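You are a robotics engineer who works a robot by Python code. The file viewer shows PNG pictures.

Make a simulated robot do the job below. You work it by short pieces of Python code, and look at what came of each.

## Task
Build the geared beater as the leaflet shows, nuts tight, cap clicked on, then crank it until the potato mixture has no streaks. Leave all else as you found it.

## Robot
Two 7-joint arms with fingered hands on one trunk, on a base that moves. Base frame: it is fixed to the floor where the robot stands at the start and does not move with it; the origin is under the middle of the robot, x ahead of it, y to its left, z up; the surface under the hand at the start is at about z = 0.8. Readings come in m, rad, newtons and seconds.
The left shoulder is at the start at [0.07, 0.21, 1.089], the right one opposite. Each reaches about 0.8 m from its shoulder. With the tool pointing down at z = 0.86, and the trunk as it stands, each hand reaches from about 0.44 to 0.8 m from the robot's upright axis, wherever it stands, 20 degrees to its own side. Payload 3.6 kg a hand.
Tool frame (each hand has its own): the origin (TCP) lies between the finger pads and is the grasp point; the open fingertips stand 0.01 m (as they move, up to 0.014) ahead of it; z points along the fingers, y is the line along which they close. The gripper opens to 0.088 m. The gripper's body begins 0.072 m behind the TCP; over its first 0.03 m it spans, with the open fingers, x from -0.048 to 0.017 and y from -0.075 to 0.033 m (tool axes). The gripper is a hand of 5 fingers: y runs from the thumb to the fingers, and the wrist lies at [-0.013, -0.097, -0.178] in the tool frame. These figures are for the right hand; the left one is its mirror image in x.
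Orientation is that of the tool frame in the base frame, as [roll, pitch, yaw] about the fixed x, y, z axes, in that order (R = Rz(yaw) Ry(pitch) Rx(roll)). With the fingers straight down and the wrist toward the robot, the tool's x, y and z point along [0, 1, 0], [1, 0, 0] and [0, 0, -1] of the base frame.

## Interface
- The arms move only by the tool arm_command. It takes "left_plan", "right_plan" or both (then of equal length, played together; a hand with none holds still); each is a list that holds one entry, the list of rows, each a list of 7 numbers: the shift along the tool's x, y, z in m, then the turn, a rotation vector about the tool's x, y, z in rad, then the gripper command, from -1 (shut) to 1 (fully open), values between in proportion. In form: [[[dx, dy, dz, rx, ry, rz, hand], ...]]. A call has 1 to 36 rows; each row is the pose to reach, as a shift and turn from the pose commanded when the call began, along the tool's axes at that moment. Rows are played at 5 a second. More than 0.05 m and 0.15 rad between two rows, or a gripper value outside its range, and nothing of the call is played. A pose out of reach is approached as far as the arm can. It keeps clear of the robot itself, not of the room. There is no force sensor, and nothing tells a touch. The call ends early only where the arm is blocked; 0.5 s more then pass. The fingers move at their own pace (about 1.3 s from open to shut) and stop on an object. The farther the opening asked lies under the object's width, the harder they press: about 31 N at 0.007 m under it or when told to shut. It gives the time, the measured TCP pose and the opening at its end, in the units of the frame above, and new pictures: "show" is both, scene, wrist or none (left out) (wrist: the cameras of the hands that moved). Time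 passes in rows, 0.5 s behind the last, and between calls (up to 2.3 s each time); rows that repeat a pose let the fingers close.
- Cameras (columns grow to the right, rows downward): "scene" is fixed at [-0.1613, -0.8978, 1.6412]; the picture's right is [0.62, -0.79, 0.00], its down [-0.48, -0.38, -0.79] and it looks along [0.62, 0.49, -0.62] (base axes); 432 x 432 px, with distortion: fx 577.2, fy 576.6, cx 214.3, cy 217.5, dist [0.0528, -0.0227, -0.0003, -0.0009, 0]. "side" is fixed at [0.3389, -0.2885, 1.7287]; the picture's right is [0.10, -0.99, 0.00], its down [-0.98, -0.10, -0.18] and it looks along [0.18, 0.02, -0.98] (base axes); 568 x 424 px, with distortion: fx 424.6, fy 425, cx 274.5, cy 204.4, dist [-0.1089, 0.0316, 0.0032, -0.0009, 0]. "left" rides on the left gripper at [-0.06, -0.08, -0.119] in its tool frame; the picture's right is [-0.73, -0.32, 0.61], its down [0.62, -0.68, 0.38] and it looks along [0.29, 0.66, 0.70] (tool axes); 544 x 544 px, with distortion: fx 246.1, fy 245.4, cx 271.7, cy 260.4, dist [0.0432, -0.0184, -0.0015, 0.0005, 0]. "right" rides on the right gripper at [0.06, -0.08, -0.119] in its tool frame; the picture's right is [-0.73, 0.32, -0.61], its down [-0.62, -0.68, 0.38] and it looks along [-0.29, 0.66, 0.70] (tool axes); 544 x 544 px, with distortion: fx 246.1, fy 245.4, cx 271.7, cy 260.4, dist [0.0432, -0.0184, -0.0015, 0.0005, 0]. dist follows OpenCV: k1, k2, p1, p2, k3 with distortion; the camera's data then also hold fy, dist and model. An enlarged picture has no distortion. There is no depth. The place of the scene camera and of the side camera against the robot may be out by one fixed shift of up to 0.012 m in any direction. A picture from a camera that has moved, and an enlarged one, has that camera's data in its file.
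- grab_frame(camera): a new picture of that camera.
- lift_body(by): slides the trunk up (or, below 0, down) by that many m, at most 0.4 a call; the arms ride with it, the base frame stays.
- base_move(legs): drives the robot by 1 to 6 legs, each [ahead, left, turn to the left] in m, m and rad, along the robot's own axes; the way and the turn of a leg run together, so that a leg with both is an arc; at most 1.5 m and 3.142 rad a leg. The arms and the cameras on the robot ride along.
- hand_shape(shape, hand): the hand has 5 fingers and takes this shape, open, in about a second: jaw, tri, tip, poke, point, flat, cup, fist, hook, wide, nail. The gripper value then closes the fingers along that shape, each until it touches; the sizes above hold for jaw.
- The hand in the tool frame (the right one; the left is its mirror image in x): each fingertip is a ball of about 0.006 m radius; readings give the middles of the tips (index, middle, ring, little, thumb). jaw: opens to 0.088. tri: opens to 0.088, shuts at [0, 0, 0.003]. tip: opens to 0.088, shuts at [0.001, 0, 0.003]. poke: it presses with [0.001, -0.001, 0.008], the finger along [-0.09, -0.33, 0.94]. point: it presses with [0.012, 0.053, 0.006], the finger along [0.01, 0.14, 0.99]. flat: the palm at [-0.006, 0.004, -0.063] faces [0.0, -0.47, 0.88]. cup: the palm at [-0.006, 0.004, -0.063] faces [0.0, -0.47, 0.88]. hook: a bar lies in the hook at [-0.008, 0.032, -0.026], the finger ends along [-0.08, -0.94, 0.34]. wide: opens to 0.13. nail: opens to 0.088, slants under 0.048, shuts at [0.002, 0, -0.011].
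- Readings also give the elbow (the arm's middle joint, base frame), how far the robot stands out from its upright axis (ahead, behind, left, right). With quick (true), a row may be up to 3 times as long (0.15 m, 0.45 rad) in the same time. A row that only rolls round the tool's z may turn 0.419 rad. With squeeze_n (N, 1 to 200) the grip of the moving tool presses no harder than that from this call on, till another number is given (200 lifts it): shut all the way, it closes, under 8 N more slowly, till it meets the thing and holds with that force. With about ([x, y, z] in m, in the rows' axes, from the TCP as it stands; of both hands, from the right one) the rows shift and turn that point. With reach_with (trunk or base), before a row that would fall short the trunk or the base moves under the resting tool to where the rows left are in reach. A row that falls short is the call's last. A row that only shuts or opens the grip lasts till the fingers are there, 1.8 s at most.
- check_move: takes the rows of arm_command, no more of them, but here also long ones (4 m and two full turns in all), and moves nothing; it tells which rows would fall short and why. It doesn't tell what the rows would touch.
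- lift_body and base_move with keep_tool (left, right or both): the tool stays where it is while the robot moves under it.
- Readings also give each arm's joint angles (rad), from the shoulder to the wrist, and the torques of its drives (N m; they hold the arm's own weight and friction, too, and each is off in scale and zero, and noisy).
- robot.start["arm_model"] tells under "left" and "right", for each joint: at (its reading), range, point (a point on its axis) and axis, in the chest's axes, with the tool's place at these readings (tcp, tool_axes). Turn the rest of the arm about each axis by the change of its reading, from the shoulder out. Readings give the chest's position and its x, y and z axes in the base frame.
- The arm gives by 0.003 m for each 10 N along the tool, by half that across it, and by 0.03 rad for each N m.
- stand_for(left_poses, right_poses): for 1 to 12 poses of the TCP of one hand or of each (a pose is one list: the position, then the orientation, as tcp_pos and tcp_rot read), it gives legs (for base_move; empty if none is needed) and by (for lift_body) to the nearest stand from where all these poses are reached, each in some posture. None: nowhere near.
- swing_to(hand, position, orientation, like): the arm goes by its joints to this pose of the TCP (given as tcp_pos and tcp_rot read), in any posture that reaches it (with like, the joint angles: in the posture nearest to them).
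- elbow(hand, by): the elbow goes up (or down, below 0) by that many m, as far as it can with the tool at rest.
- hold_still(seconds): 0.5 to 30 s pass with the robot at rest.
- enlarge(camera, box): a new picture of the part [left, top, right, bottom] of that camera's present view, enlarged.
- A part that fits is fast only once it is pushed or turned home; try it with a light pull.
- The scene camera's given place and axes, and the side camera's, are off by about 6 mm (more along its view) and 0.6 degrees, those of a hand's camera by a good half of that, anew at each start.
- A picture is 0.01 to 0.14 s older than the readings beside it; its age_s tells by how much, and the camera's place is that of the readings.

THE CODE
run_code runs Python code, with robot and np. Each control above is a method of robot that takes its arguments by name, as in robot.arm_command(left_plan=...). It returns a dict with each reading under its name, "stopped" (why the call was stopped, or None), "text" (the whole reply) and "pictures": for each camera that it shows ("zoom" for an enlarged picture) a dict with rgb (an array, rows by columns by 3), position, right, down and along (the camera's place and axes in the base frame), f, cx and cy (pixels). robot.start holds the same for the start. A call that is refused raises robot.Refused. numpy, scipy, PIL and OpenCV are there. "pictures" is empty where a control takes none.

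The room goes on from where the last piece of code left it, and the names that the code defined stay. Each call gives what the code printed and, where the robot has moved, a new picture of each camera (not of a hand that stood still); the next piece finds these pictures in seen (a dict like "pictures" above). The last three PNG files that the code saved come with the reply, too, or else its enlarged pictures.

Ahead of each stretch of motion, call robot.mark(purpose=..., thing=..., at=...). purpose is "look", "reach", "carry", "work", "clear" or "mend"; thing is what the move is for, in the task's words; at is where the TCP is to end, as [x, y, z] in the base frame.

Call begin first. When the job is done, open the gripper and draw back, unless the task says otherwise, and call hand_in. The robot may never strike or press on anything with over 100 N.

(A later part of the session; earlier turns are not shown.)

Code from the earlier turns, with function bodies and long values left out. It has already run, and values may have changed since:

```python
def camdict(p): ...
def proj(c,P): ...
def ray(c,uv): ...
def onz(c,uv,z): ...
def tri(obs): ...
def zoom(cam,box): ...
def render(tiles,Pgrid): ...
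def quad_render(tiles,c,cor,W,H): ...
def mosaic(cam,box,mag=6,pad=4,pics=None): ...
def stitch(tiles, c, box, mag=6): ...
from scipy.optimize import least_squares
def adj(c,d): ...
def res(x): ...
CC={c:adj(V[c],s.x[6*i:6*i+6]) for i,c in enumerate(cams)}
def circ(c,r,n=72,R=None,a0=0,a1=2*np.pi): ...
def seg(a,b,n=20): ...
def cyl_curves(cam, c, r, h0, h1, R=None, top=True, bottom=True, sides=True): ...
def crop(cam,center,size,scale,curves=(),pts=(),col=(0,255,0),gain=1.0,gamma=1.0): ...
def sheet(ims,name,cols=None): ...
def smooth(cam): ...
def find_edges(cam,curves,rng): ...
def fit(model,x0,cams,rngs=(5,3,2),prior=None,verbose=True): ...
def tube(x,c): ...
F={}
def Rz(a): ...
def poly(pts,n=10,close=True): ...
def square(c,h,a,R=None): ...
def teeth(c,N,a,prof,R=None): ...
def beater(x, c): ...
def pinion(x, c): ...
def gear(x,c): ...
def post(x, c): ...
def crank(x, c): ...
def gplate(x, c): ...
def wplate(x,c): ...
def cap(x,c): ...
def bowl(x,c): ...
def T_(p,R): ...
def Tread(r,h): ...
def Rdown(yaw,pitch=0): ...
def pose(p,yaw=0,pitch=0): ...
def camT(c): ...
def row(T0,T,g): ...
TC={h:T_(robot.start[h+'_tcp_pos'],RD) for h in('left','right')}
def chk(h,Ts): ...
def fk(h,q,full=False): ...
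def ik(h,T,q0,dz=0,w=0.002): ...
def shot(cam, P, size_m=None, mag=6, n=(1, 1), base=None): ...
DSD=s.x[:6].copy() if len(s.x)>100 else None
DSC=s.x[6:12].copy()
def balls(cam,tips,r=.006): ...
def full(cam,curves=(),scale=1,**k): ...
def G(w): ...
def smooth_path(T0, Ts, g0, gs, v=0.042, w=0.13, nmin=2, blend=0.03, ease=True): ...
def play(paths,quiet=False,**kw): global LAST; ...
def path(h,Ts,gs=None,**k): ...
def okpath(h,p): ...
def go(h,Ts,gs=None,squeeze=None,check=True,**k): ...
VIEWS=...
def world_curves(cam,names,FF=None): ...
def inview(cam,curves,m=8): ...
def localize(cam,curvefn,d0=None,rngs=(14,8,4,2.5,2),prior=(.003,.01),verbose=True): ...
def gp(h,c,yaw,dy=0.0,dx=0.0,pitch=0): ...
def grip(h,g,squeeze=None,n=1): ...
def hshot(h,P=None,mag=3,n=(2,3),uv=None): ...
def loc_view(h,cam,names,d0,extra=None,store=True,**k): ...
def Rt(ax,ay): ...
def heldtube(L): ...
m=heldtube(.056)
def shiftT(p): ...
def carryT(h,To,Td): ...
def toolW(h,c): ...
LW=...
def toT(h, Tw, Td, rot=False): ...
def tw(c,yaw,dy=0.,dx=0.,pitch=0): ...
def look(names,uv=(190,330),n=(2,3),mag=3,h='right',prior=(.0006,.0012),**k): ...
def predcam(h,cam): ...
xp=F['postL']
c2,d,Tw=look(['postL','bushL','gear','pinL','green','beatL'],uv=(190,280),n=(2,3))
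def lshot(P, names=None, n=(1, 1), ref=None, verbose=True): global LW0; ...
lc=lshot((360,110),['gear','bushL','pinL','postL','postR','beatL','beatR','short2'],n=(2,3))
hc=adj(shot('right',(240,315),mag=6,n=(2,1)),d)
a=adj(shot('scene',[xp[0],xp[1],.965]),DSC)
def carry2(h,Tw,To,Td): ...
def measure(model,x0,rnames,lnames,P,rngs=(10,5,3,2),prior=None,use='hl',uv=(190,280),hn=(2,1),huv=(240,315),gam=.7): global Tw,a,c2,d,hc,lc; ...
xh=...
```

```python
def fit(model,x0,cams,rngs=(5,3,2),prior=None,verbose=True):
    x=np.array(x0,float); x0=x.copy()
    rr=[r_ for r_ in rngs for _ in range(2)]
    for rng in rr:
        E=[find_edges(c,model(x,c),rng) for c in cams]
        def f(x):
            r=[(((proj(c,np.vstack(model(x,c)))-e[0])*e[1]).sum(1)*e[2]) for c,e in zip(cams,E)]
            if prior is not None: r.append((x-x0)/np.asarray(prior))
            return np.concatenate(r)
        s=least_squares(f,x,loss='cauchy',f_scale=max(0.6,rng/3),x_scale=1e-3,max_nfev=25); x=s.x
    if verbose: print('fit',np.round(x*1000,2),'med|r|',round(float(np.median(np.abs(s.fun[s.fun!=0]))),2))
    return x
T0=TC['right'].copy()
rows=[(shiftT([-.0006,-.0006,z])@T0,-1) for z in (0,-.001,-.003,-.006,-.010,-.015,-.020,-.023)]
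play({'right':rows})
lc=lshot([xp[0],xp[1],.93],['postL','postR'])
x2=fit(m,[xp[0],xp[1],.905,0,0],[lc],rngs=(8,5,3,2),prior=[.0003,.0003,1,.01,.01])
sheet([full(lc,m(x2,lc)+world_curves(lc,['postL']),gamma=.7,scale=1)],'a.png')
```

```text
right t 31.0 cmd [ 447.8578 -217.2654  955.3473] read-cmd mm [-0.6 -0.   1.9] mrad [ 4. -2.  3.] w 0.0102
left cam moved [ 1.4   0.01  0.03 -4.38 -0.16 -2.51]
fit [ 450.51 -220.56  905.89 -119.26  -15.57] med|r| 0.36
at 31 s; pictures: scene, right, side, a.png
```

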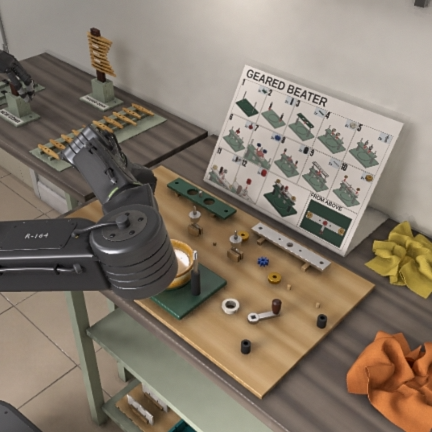

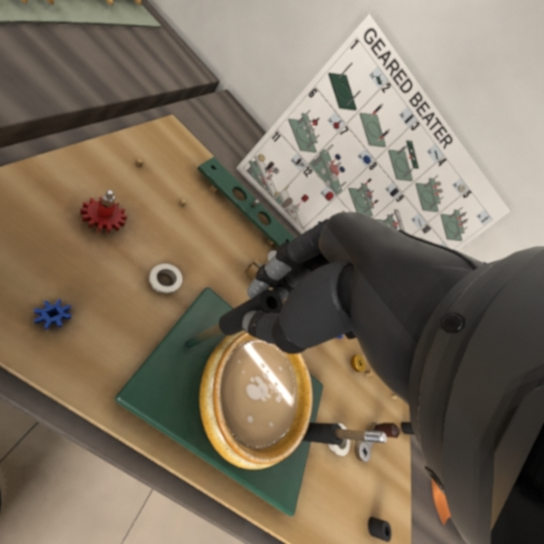

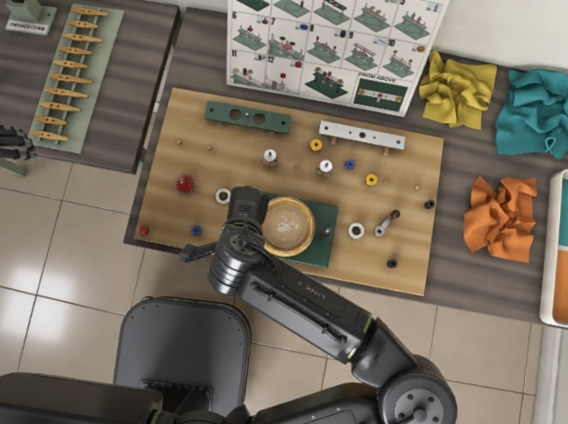

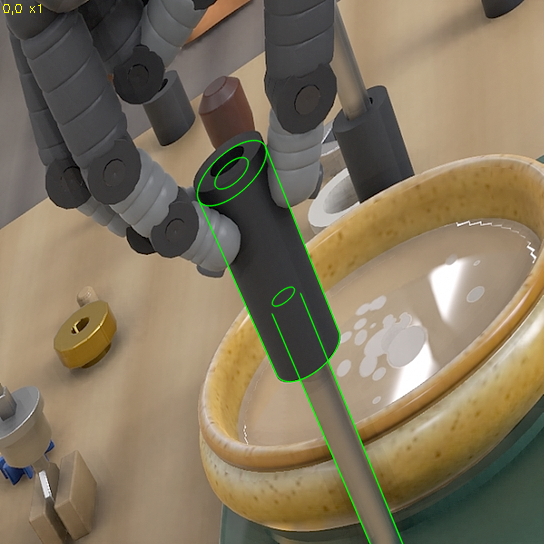

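```python
LW0=camT(LW)
F['postL'][:3]=[.44947,-.21484,.92676]; F['postL'][5]=.820; xp=F['postL']
r=go('right',shiftT([0,0,-.083])@TC['right'],v=.016)
lc=lshot((360,110),['gear','bushL','pinL','postR','beatL','beatR','short2','cap'],n=(2,3))
x2=fit(m,[xp[0],xp[1],.822,0,0],[lc],rngs=(6,3,2),prior=[.00003,.00003,1,.001,.001])
sheet([crop(lc,[xp[0],xp[1],.87],500,1,m(x2,lc),gamma=.7)],'a.png')
assert x2[2]<.826
p0=TC['right'][:3,3].copy()
robot.mark(purpose='clear',thing='long spacer (left)',at=(p0+[0,0,.095]).tolist())
grip('right',G(.034))
F['longL']=np.array([xp[0],xp[1],.876,.820,.00893,.0043])
x=F['green']; YG=np.degrees(x[3])
robot.mark(purpose='reach',thing='green plate',at=[x[0],x[1],.8225])
go('right',[T_(p0+[0,0,.098],TC['right'][:3,:3]),gp('right',[x[0]-.03,x[1],.95],YG),gp('right',[x[0],x[1],.852],YG)],[G(.034),G(.06),G(.062)])
c2,d,Tw=look(['green','gear','bushL','beatL'],uv=(190,400),n=(2,2))
sheet([full(c2,inview(c2,world_curves(c2,['green','gear','bushL','beatL'])),gamma=.7,scale=.8)],'b.png')
```

```text
right t 33.0 cmd [ 447.8578 -217.2654  872.3473] read-cmd mm [0.2 2.  2.1] mrad [ 4. -2.  3.] w 0.0105
left cam moved [-0.38 -0.65  1.32  2.09 -0.21  0.57]
fit [ 448.86 -214.84  822.43    7.46   -0.19] med|r| 0.29
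right t 34.6 cmd [ 447.8578 -217.2654  872.3473] read-cmd mm [-1.1  0.9  1.3] mrad [ 4. -2.  3.] w 0.0349
right t 37.5 cmd [ 680.6666 -189.8858  852.6   ] read-cmd mm [-1.7  4.2  2.9] mrad [3. 2. 3.] w 0.0596
loc [-1.62  3.62  3.82  1.94 -4.73  1.27] med 0.36 n 398
toolW [ 680.572  -182.6568  852.1326] -cmd [-0.09  7.23 -0.47] mrad [ 1.7 -0.6  0.4]
at 37 s; pictures: scene, right, side, a.png, b.png
```

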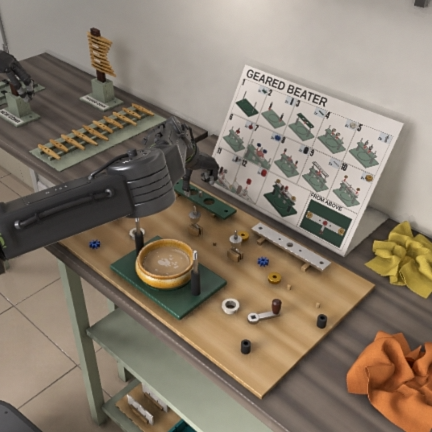

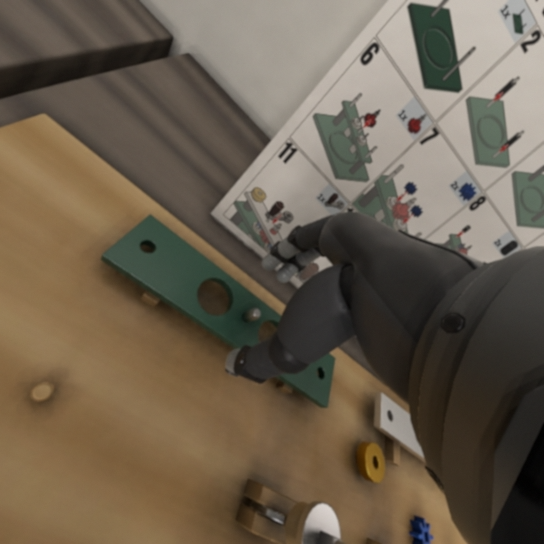

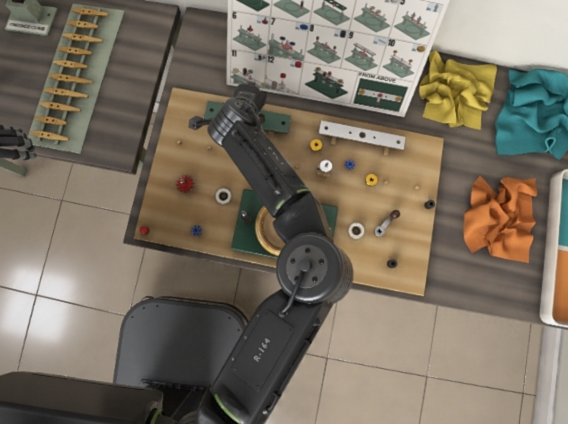

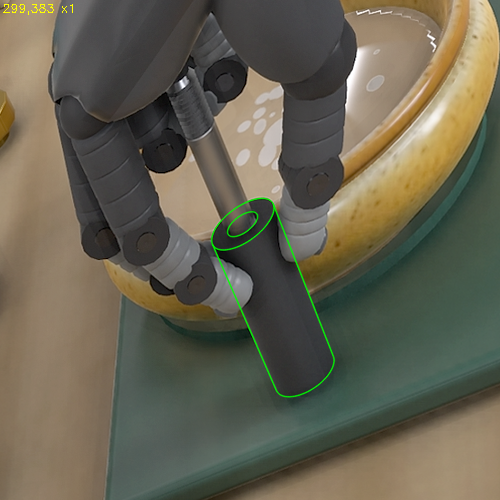

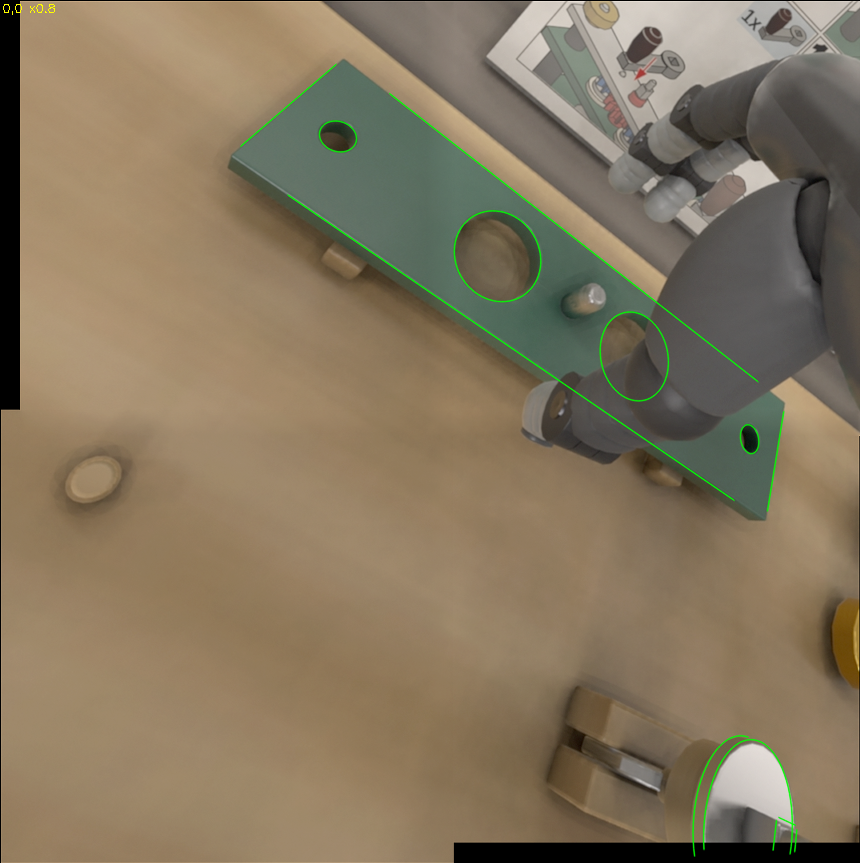

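```python
def edge_b(t,c):
    x=F['green'];R=Rz(x[3]); return [seg(x[:3]+R@[-x[5],.09,-t[0]],x[:3]+R@[-x[5],.06,-t[0]]),seg(x[:3]+R@[-x[5],-.07,-t[0]],x[:3]+R@[-x[5],-.09,-t[0]])]
fit(edge_b,[.007],[c2],rngs=(3,2))
Td=tw([x[0],x[1],.8228],YG,dy=0)
T=toT('right',Tw,Td); T[1,3]+=.0008
go('right',T,G(.056),v=.015)
c2,d,Tw=look(['green'],uv=(190,400),n=(2,2))
print('object in tool',(np.linalg.inv(Tw)@[x[0],x[1],x[2],1])[:3]*1000)
lc=lshot(x[:3]); 
sheet([full(lc,world_curves(lc,['green']),gamma=.7,scale=1.3)],'a.png')
```

```text
fit [7.11] med|r| 0.27
right t 38.8 cmd [ 681.7612 -193.3149  823.2674] read-cmd mm [-0.8  2.4  2.3] mrad [3. 0. 3.] w 0.0555
loc [-1.2   3.83  3.64  1.93 -5.17 -1.28] med 0.41 n 333
toolW [ 681.9002 -187.8107  822.9679] -cmd [ 0.14  5.5  -0.3 ] mrad [ 2.9 -3.1  0.2]
object in tool [ 0.9024 -0.3126 -0.5623]
at 39 s; pictures: scene, right, side, a.png
```

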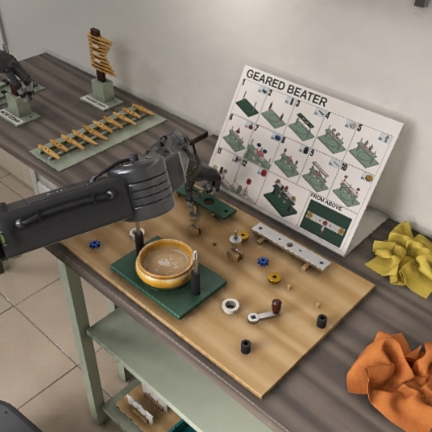

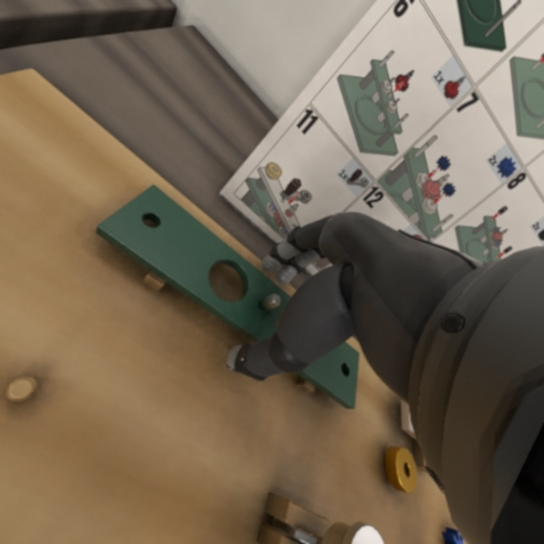

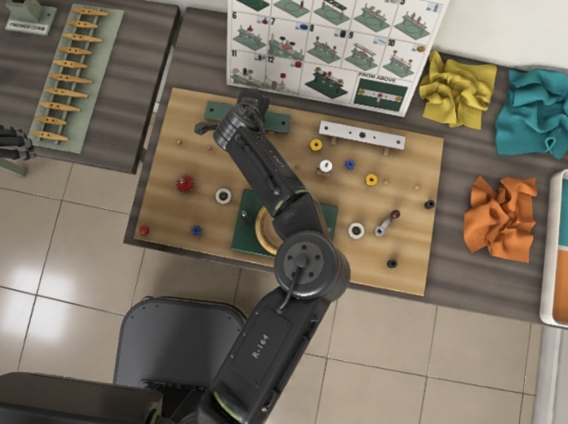

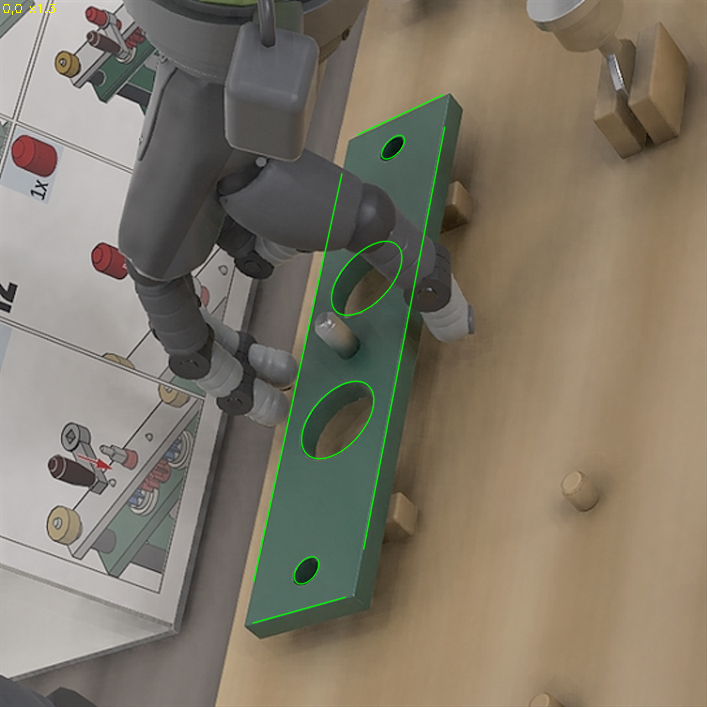

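```python
r=grip('right',-1,squeeze=20); print(r['right_fingertips'])
p0=TC['right'][:3,3].copy()
PC=(F['postL'][:3]+F['postR'][:3])/2; dv=F['postL'][:3]-F['postR'][:3]; YA=np.degrees(np.arctan2(-dv[0],dv[1])); print(PC,YA,np.linalg.norm(dv))
robot.mark(purpose='carry',thing='green plate',at=[PC[0],PC[1],.883])
r=go('right',shiftT([0,0,.03])@TC['right'],v=.015); print(r['right_fingertips'])
def plate_model(hw,rh,rb,th,extra=()):
    def m_(x,c): # top centre xyz, tilt x,y, yaw
        R=Rt(x[3],x[4])@Rz(x[5]);o=x[:3]
        cs=np.array([[hw,.096,0],[-hw,.096,0],[-hw,-.096,0],[hw,-.096,0]])
        out=poly(o+cs@R.T,24)+[circ(o+R@[0,s_*.082,0],rh,R=R) for s_ in(1,-1)]+[circ(o+R@[0,s_*.0275,0],rb,R=R) for s_ in(1,-1)]+[circ(o,r_,R=R) for r_ in extra]
        dl=R.T@(c['position']-o)
        for i,nn in enumerate(([0,1],[-1,0],[0,-1],[1,0])):
            if (dl-cs[i])[:2]@nn>0.01:
                a_,b_=cs[i]-[0,0,th],cs[(i+1)%4]-[0,0,th]; out.append(seg(o+R@(a_+.08*(b_-a_)),o+R@(b_-.08*(b_-a_)),24))
        return out
    return m_
gm=plate_model(.021,.00455,.01378,.007)
lc=lshot(x[:3]+[0,0,.03])
sheet([full(lc,gm(np.r_[x[:3]+[0,0,.028],0,0,x[3]],lc),gamma=.7,scale=1.3)],'a.png')
```

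```text
right t 40.6 cmd [ 681.7612 -193.3149  823.2674] read-cmd mm [-0.6  2.4  2. ] mrad [3. 0. 3.] w 0.034
[[0.0076, 0.0233, 0.003], [-0.0069, 0.0241, 0.0024], [-0.021, -0.0066, -0.0523], [-0.0299, -0.006, -0.0578], [0.0004, -0.0242, 0.0018]]
[ 0.4423 -0.2968  0.9268] -4.996741935837372 0.16456030703099453
right t 41.8 cmd [ 681.7612 -193.3149  853.2674] read-cmd mm [-0.4  0.8  2.6] mrad [3. 0. 3.] w 0.0339
[[0.0076, 0.0233, 0.003], [-0.0069, 0.0241, 0.0024], [-0.021, -0.0044, -0.0546], [-0.0309, -0.0055, -0.0589], [0.0004, -0.0242, 0.0018]]
at 42 s; pictures: scene, right, side, a.png
```

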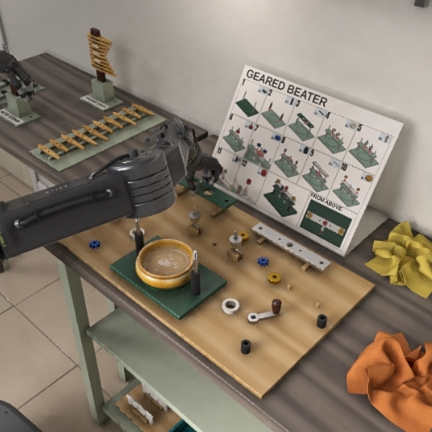

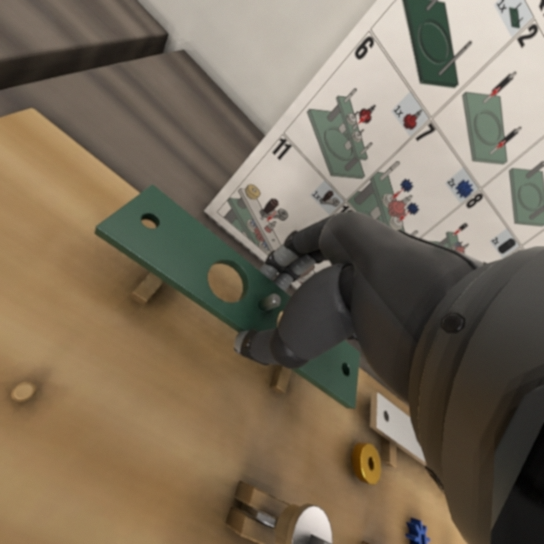

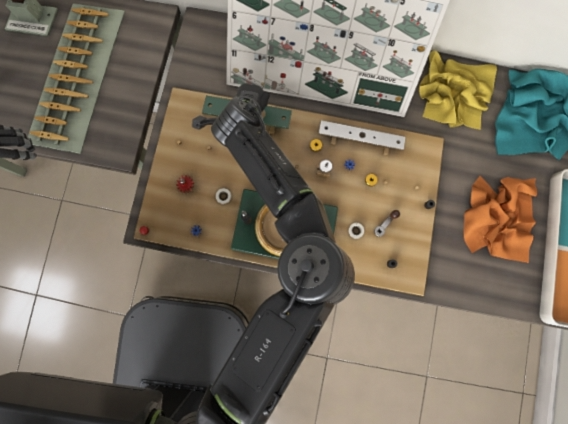

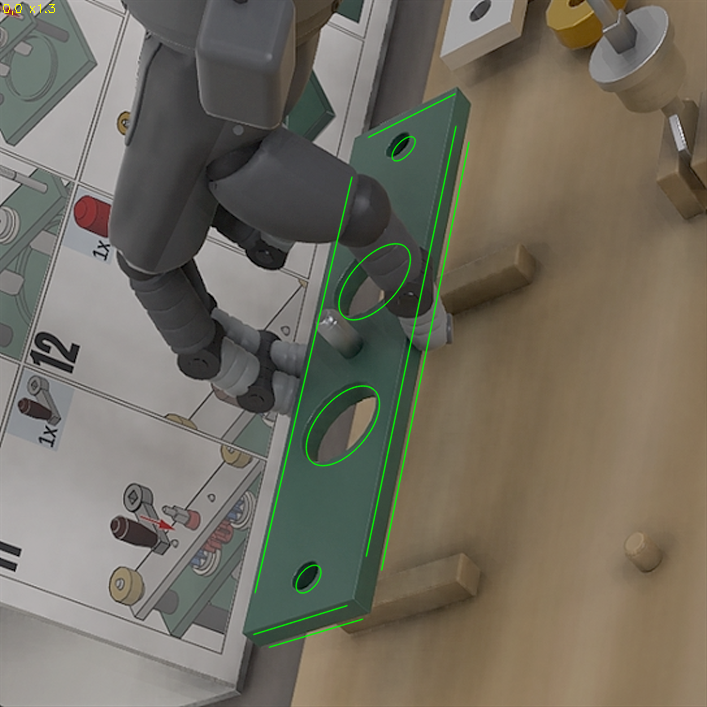

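```python
p0=TC['right'][:3,3].copy()
T=gp('right',[PC[0],PC[1],.955],YA); T[1,3]-=.001
go('right',[pose([p0[0]-.02,p0[1]-.005,.965],YG),pose([T[0,3]+.03,T[1,3]+.012,.975],YA),T],blend=.06,v=.036)
RN=['postL','postR','longL','longR','bushL','gear','pinL','beatL','bushR','short2']
LN=['gear','bushL','pinL','postL','longL','postR','beatL','beatR','short2','cap']
c2,d,Tw=look(RN,uv=(230,340),n=(3,3),mag=4)
lc=lshot((360,110),LN,n=(2,3))
x0=np.r_[(Tw@[.0009,0,-.0006,1])[:3],0,0,np.radians(YA)]
a=adj(shot('scene',PC,n=(2,2)),DSC)
xh=fit(gm,x0,[c2,lc],rngs=(10,6,3,2))
print((xh[:3]-PC)*1000,(xh[5]-np.radians(YA))*1000)
sheet([full(c2,inview(c2,gm(xh,c2)+world_curves(c2,RN[:4])),gamma=.7,scale=.6),crop(lc,PC,(600,900),1,gm(xh,lc)+world_curves(lc,RN[:4]),gamma=.7)],'a.png')
```

```text
right t 44.6 cmd [ 441.3035 -300.8074  955.6   ] read-cmd mm [-0.9 -0.7  1.2] mrad [ 6. -3.  1.] w 0.0329
loc [0.2  2.71 4.59 5.07 5.98 1.92] med 0.42 n 1018
toolW [ 442.6904 -298.0315  954.1095] -cmd [ 1.39  2.78 -1.49] mrad [5.8 7.3 0.6]
left cam moved [ 0.33 -0.06 -0.14 -0.94  1.63  0.02]
fit [ 442.07 -296.99  954.56    8.97    9.71  -88.46] med|r| 0.78
[-0.2323 -0.1814 27.7515] -1.2466625023607874
at 45 s; pictures: scene, right, side, a.png
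```

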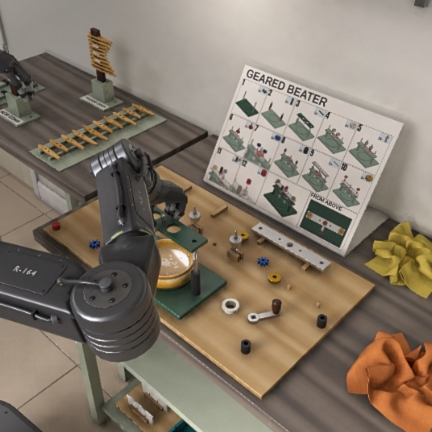

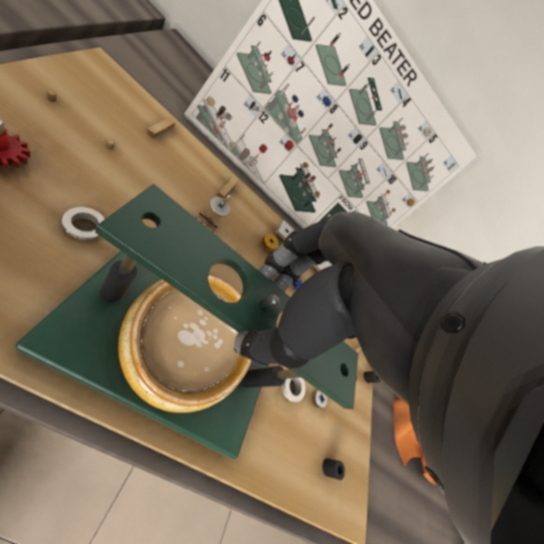

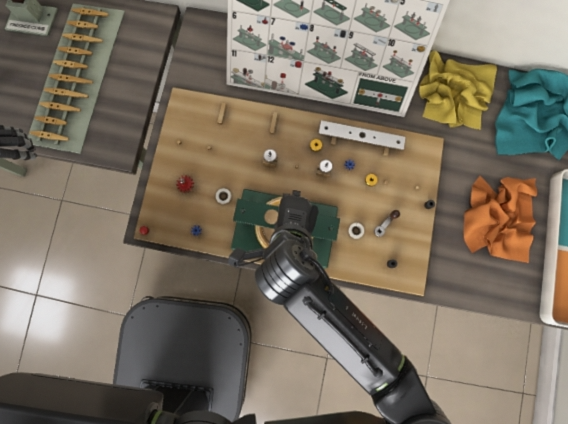

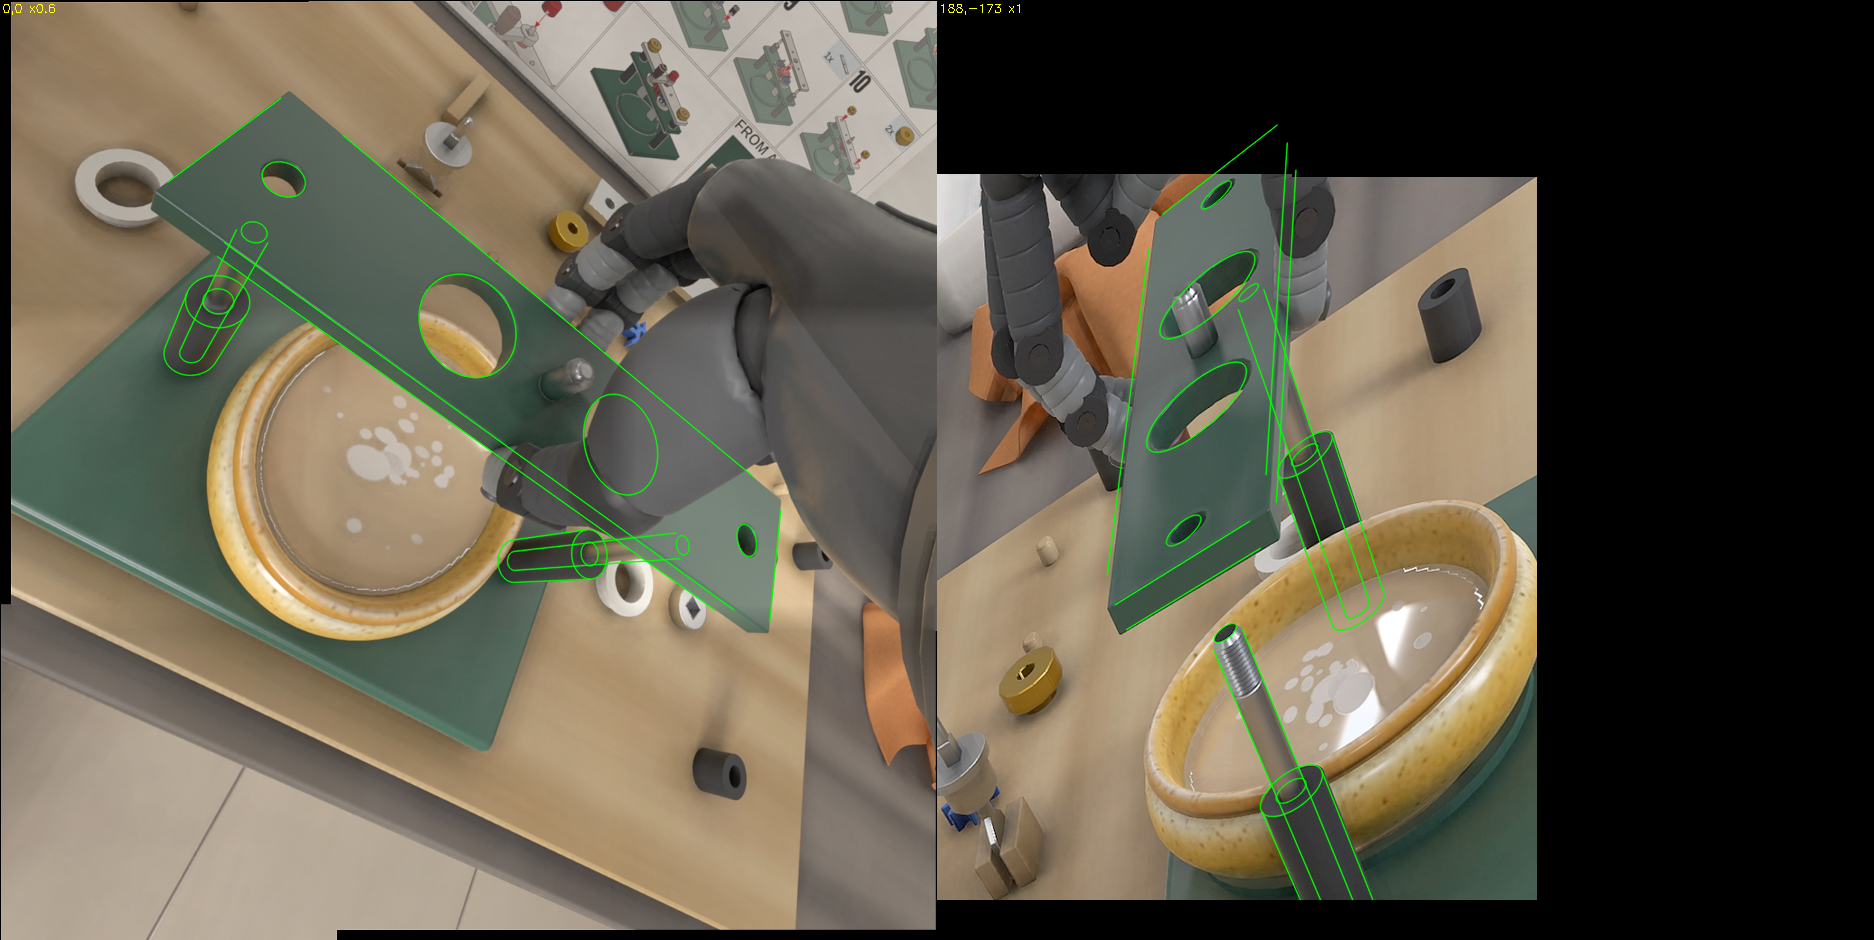

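```python
VIEWS.pop()
b=adj(shot('side',PC,n=(2,1)),DSD)
xh=fit(gm,xh,[b,lc,a],rngs=(3,2))
To=T_(xh[:3],Rt(*xh[3:5])@Rz(xh[5])); Td=T_([PC[0],PC[1],.9268+.007+.003],Rz(np.radians(YA)))
go('right',carry2('right',Tw,To,Td),v=.010)
def platecheck(model,z,LN=LN):
    global a,b,lc
    b=adj(shot('side',PC,n=(2,1)),DSD); a=adj(shot('scene',PC,n=(2,2)),DSC); lc=lshot((360,110),LN,n=(2,3),verbose=False)
    xh=fit(model,[PC[0],PC[1],z,0,0,np.radians(YA)],[b,lc,a],rngs=(5,3,2))
    R=Rt(*xh[3:5])@Rz(xh[5])
    print('holes - posts',(xh[:3]+R@[0,.082,0]-F['postL'][:3])*1000,(xh[:3]+R@[0,-.082,0]-F['postR'][:3])*1000)
    ims=[crop(b,F[n][:3],70,6,model(xh,b)+[circ(F[n][:3],.003)],gamma=.6) for n in('postL','postR')]+[crop(lc,F['postL'][:3],140,3,model(xh,lc)+world_curves(lc,['postL']),gamma=.7),crop(a,F['postR'][:3],140,3,model(xh,a)+world_curves(a,['postR']),gamma=.7)]
    sheet(ims,'a.png'); return xh
xh=platecheck(gm,.9368)
```

```text
fit [ 440.95 -297.48  954.17    9.02    5.95  -88.08] med|r| 0.64
right t 45.5 cmd [ 442.6562 -300.1301  938.2499] read-cmd mm [-0.6 -0.8  1.2] mrad [ 7.  2. -1.] w 0.0329
fit [ 442.71 -296.94  937.5     2.64    7.12  -87.9 ] med|r| 0.6
holes - posts [ 0.4421 -0.4128 10.9025] [ 0.3762  0.1557 10.4791]
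at 45 s; pictures: scene, right, side, a.png
```

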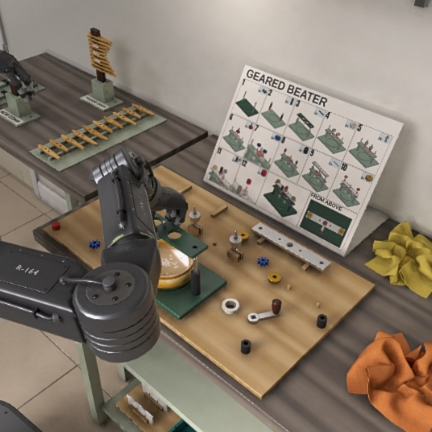

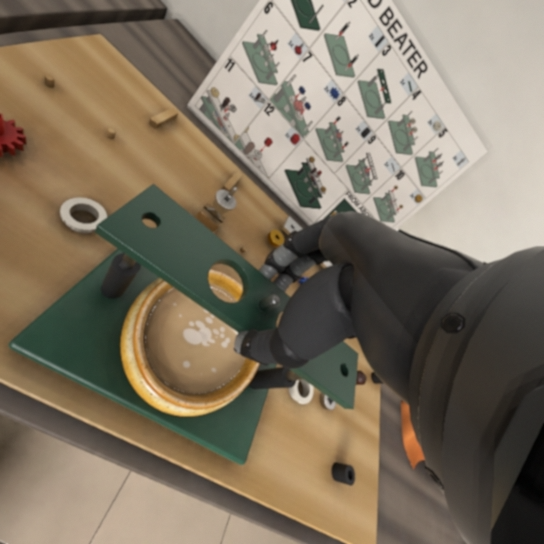

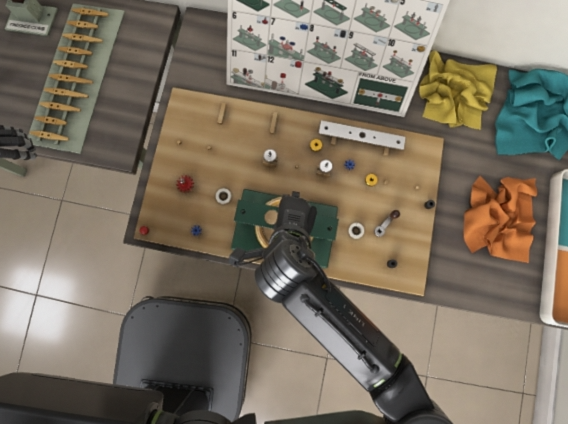

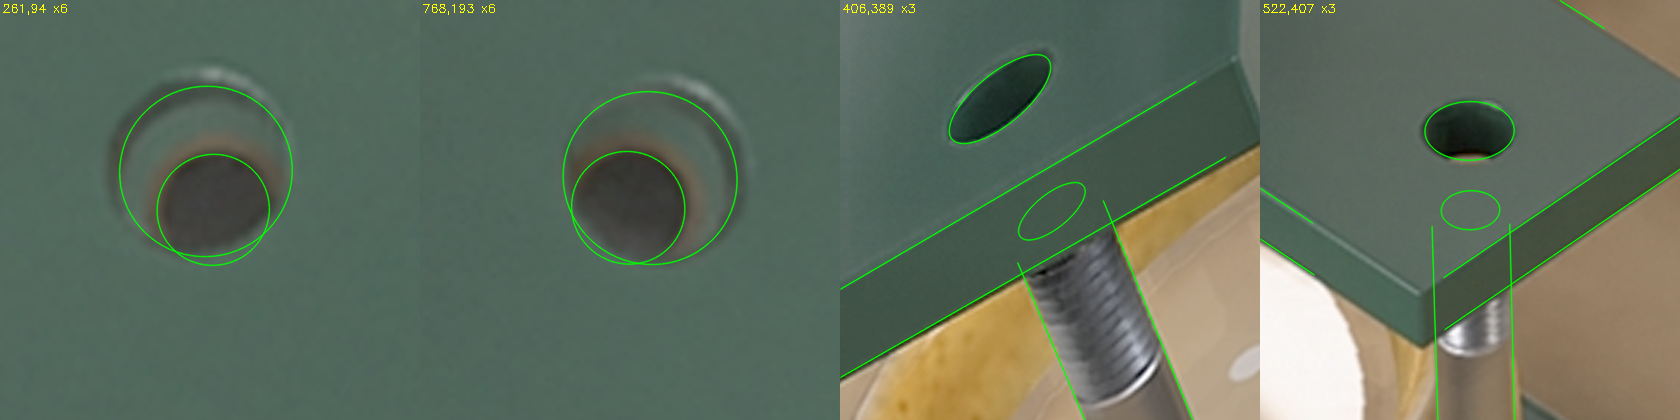

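```python
go('right',shiftT([-.0004,.0002,-.018])@TC['right'],v=.005)
xh=platecheck(gm,.9195)
```

```text
right t 46.9 cmd [ 442.2562 -299.9301  920.2499] read-cmd mm [-0.1  1.1  3.6] mrad [ 7.  2. -1.] w 0.0327
fit [ 442.81 -296.31  919.68   10.39    3.69  -86.14] med|r| 0.69
holes - posts [ 0.3932  0.217  -6.2571] [ 0.6143  0.7685 -7.9963]
at 47 s; pictures: scene, right, side, a.png
```

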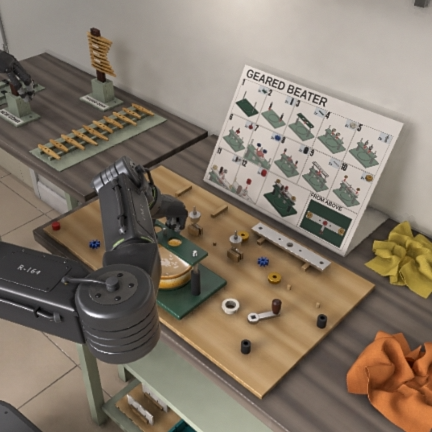

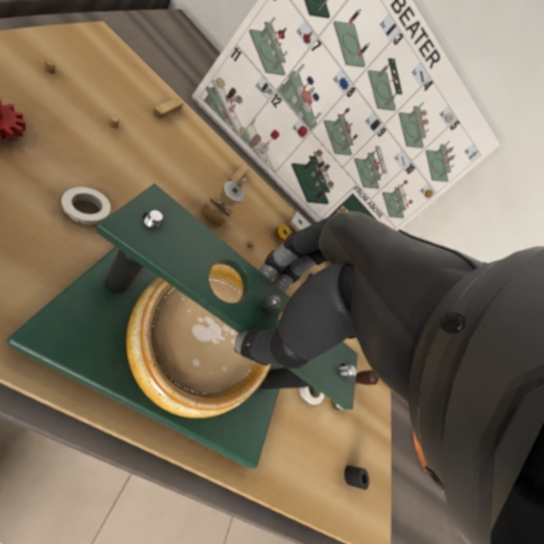

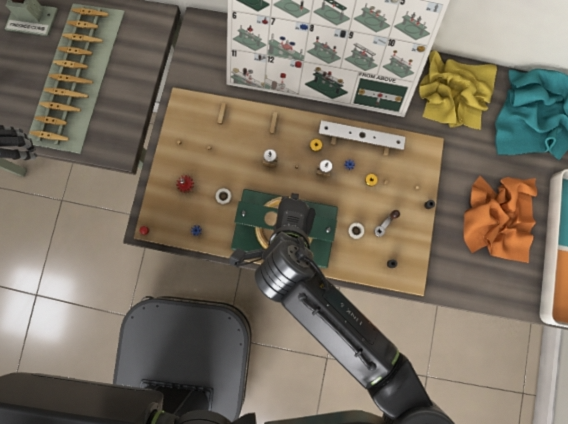

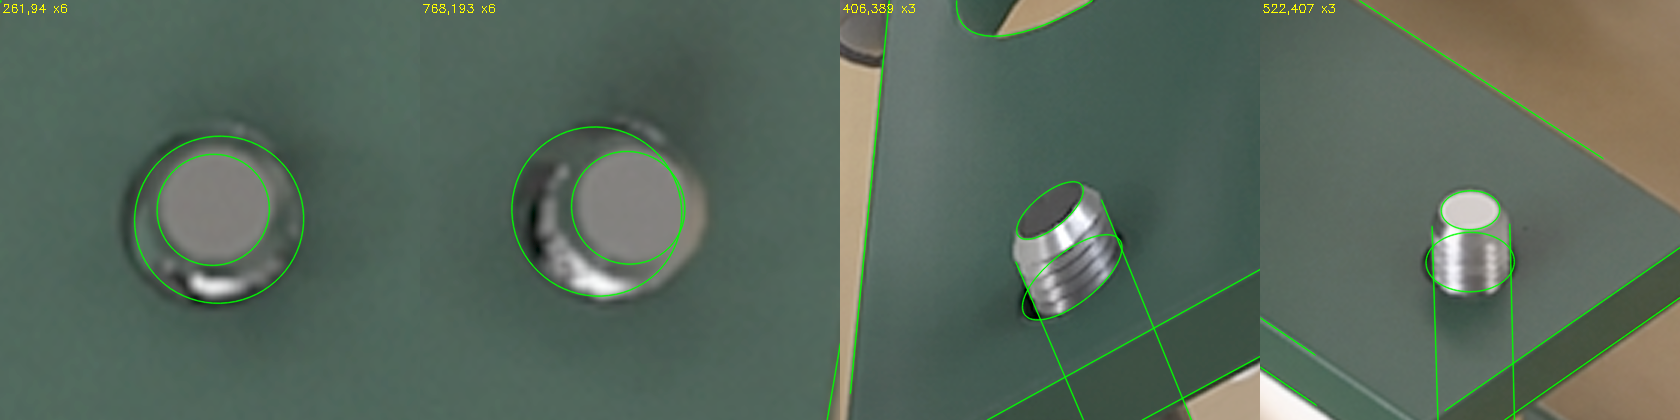

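```python
r=go('right',shiftT([-.0004,-.0007,-.0372])@TC['right'],v=.012)
xh=platecheck(gm,.883); 
assert xh[2]<.8855
p0=TC['right'][:3,3].copy()
robot.mark(purpose='clear',thing='green plate',at=(p0+[0,0,.08]).tolist())
grip('right',G(.056))
x=F['bushR']
robot.mark(purpose='reach',thing='bush (right)',at=[x[0],x[1],.82])
go('right',[T_(p0+[0,0,.078],TC['right'][:3,:3]),gp('right',[x[0],x[1],.958],3),gp('right',[x[0],x[1],.845],3)],G(.052),blend=.025)
b=adj(shot('side',PC,n=(2,1)),DSD); lc=lshot((360,110),LN,n=(2,3),verbose=False)
xg=fit(gm,[PC[0],PC[1],.883,0,0,np.radians(YA)],[b,lc],rngs=(4,3,2))
def body(t,c): return cyl_curves(c,[x[0],x[1],0],t[0],.806,.811,top=False)
fit(body,[.0135],[CC['SC']],rngs=(3,2))
c2,d,Tw=look(['bushR','crank','postR','longR','pinR','grey'],uv=(190,280),n=(2,3))
sheet([full(c2,inview(c2,world_curves(c2,['bushR','crank','postR','longR','pinR','grey'])),gamma=.7,scale=.6),full(b,gm(xg,b),gamma=.7,scale=.8)],'b.png')
```

```text
right t 48.6 cmd [ 441.8562 -300.6301  883.0499] read-cmd mm [-2.2  1.2  3.8] mrad [ 1. -3. -0.] w 0.0211
fit [ 442.9  -296.62  882.18    6.12  -49.97  -73.59] med|r| 0.41
holes - posts [ -0.5628  -0.0075 -43.7796] [  1.7524   0.3762 -45.4757]
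right t 50.2 cmd [ 441.8562 -300.6301  883.0499] read-cmd mm [-1.7  0.9  5.7] mrad [-0. -9. -0.] w 0.0568
right t 53.6 cmd [ 451.7231 -453.2384  845.6   ] read-cmd mm [2.5 1.4 3.2] mrad [ 2.  1. -1.] w 0.0514
fit [ 442.09 -296.36  883.4    -8.21  -87.33  -83.39] med|r| 0.41
fit [13.53] med|r| 0.15
loc [-1.74  0.46  2.78  1.81 -4.28  3.66] med 0.34 n 868
toolW [ 456.0398 -450.3835  844.8132] -cmd [ 4.32  2.85 -0.79] mrad [ 0.7  0.1 -2.3]
at 54 s; pictures: scene, right, side, a.png, b.png
```

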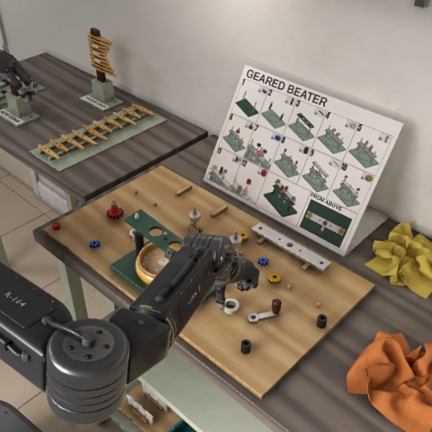

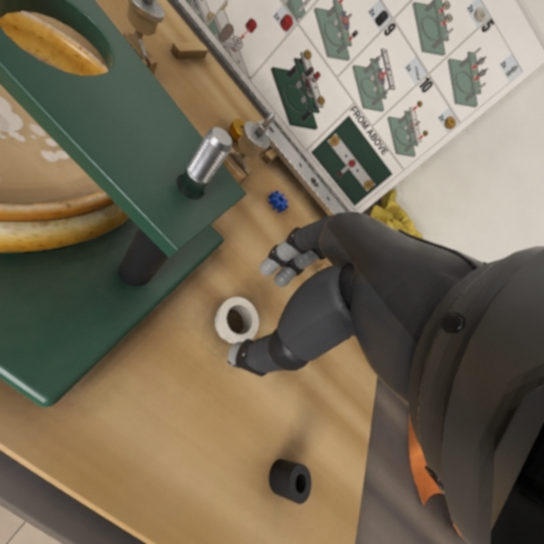

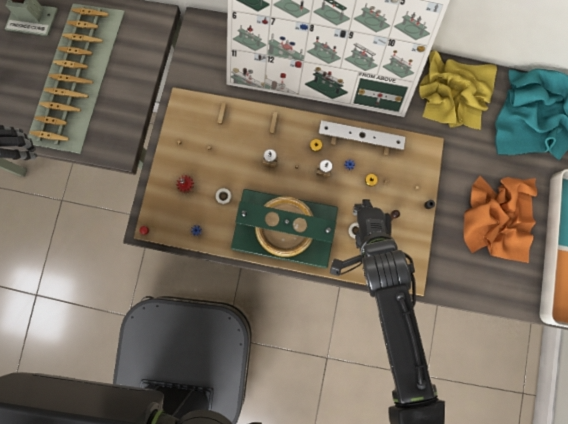

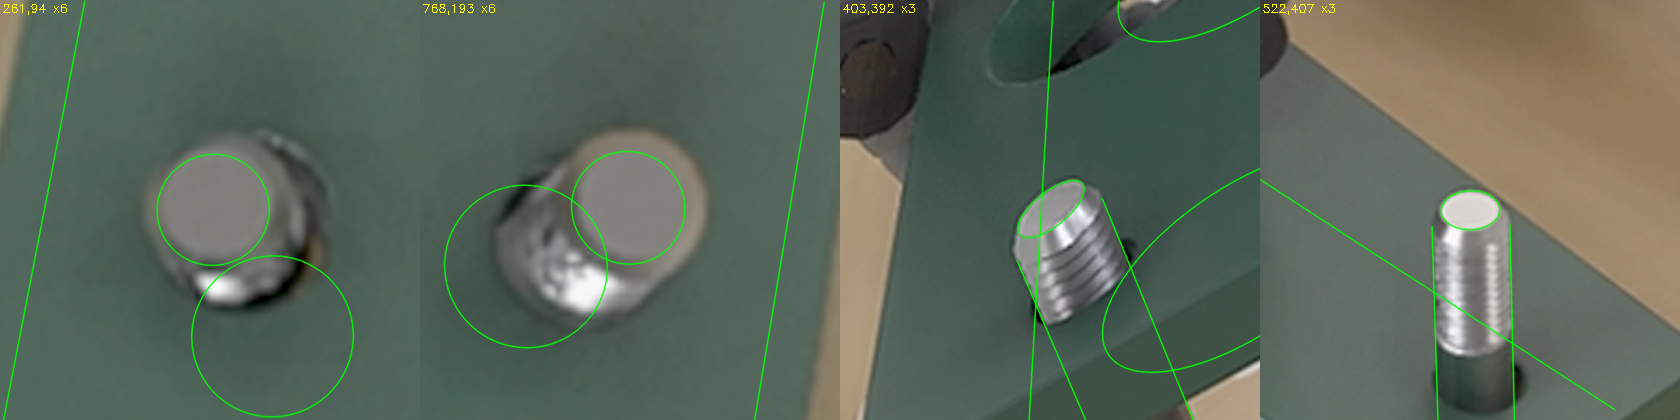

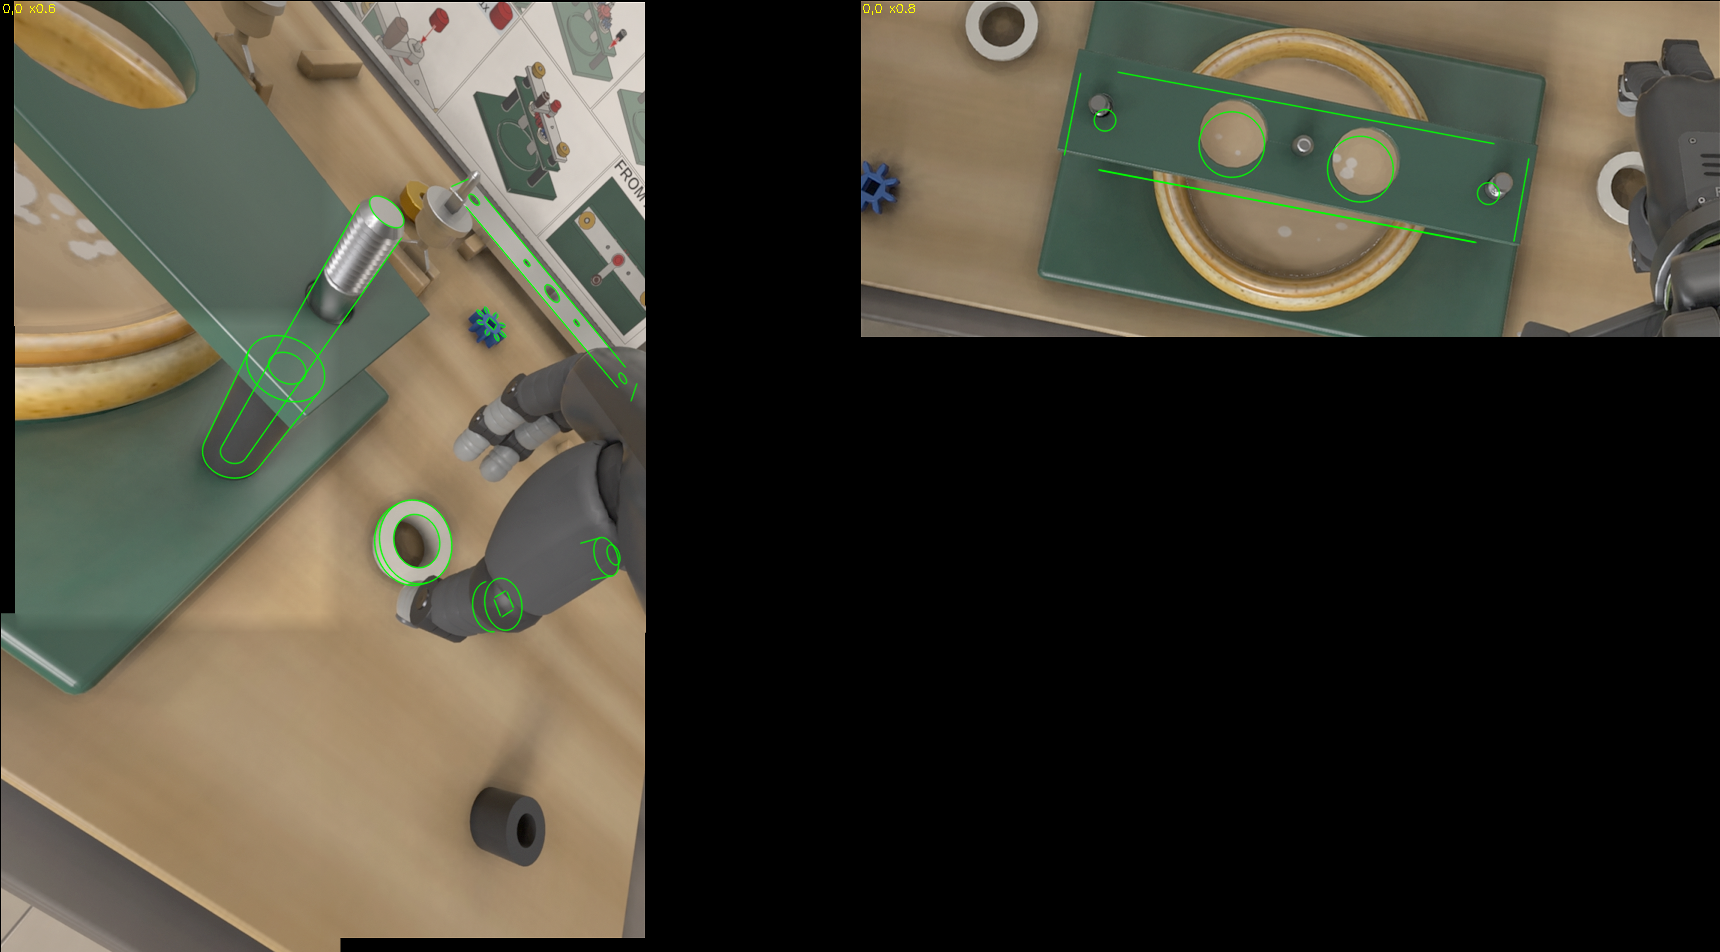

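```python
a=adj(shot('scene',PC,n=(2,2)),DSC)
xg=fit(gm,[PC[0],PC[1],.909,.1,0,np.radians(YA)],[b,lc,a],rngs=(14,8,4,3,2))
R=Rt(*xg[3:5])@Rz(xg[5]); print('holes - posts',(xg[:3]+R@[0,.082,0]-F['postL'][:3])*1000,(xg[:3]+R@[0,-.082,0]-F['postR'][:3])*1000)
sheet([crop(lc,PC-[0,0,.02],(600,800),1,gm(xg,lc)+world_curves(lc,['postL','postR']),gamma=.7),full(a,gm(xg,a)+world_curves(a,['postL','postR']),gamma=.7)],'a.png')
```

```text
fit [ 442.4  -297.26  910.75   91.08  -54.96  -87.57] med|r| 0.54
holes - posts [-0.1148 -1.0956 -8.1943] [  0.3049   0.1806 -23.9274]
at 54 s; pictures: a.png
```

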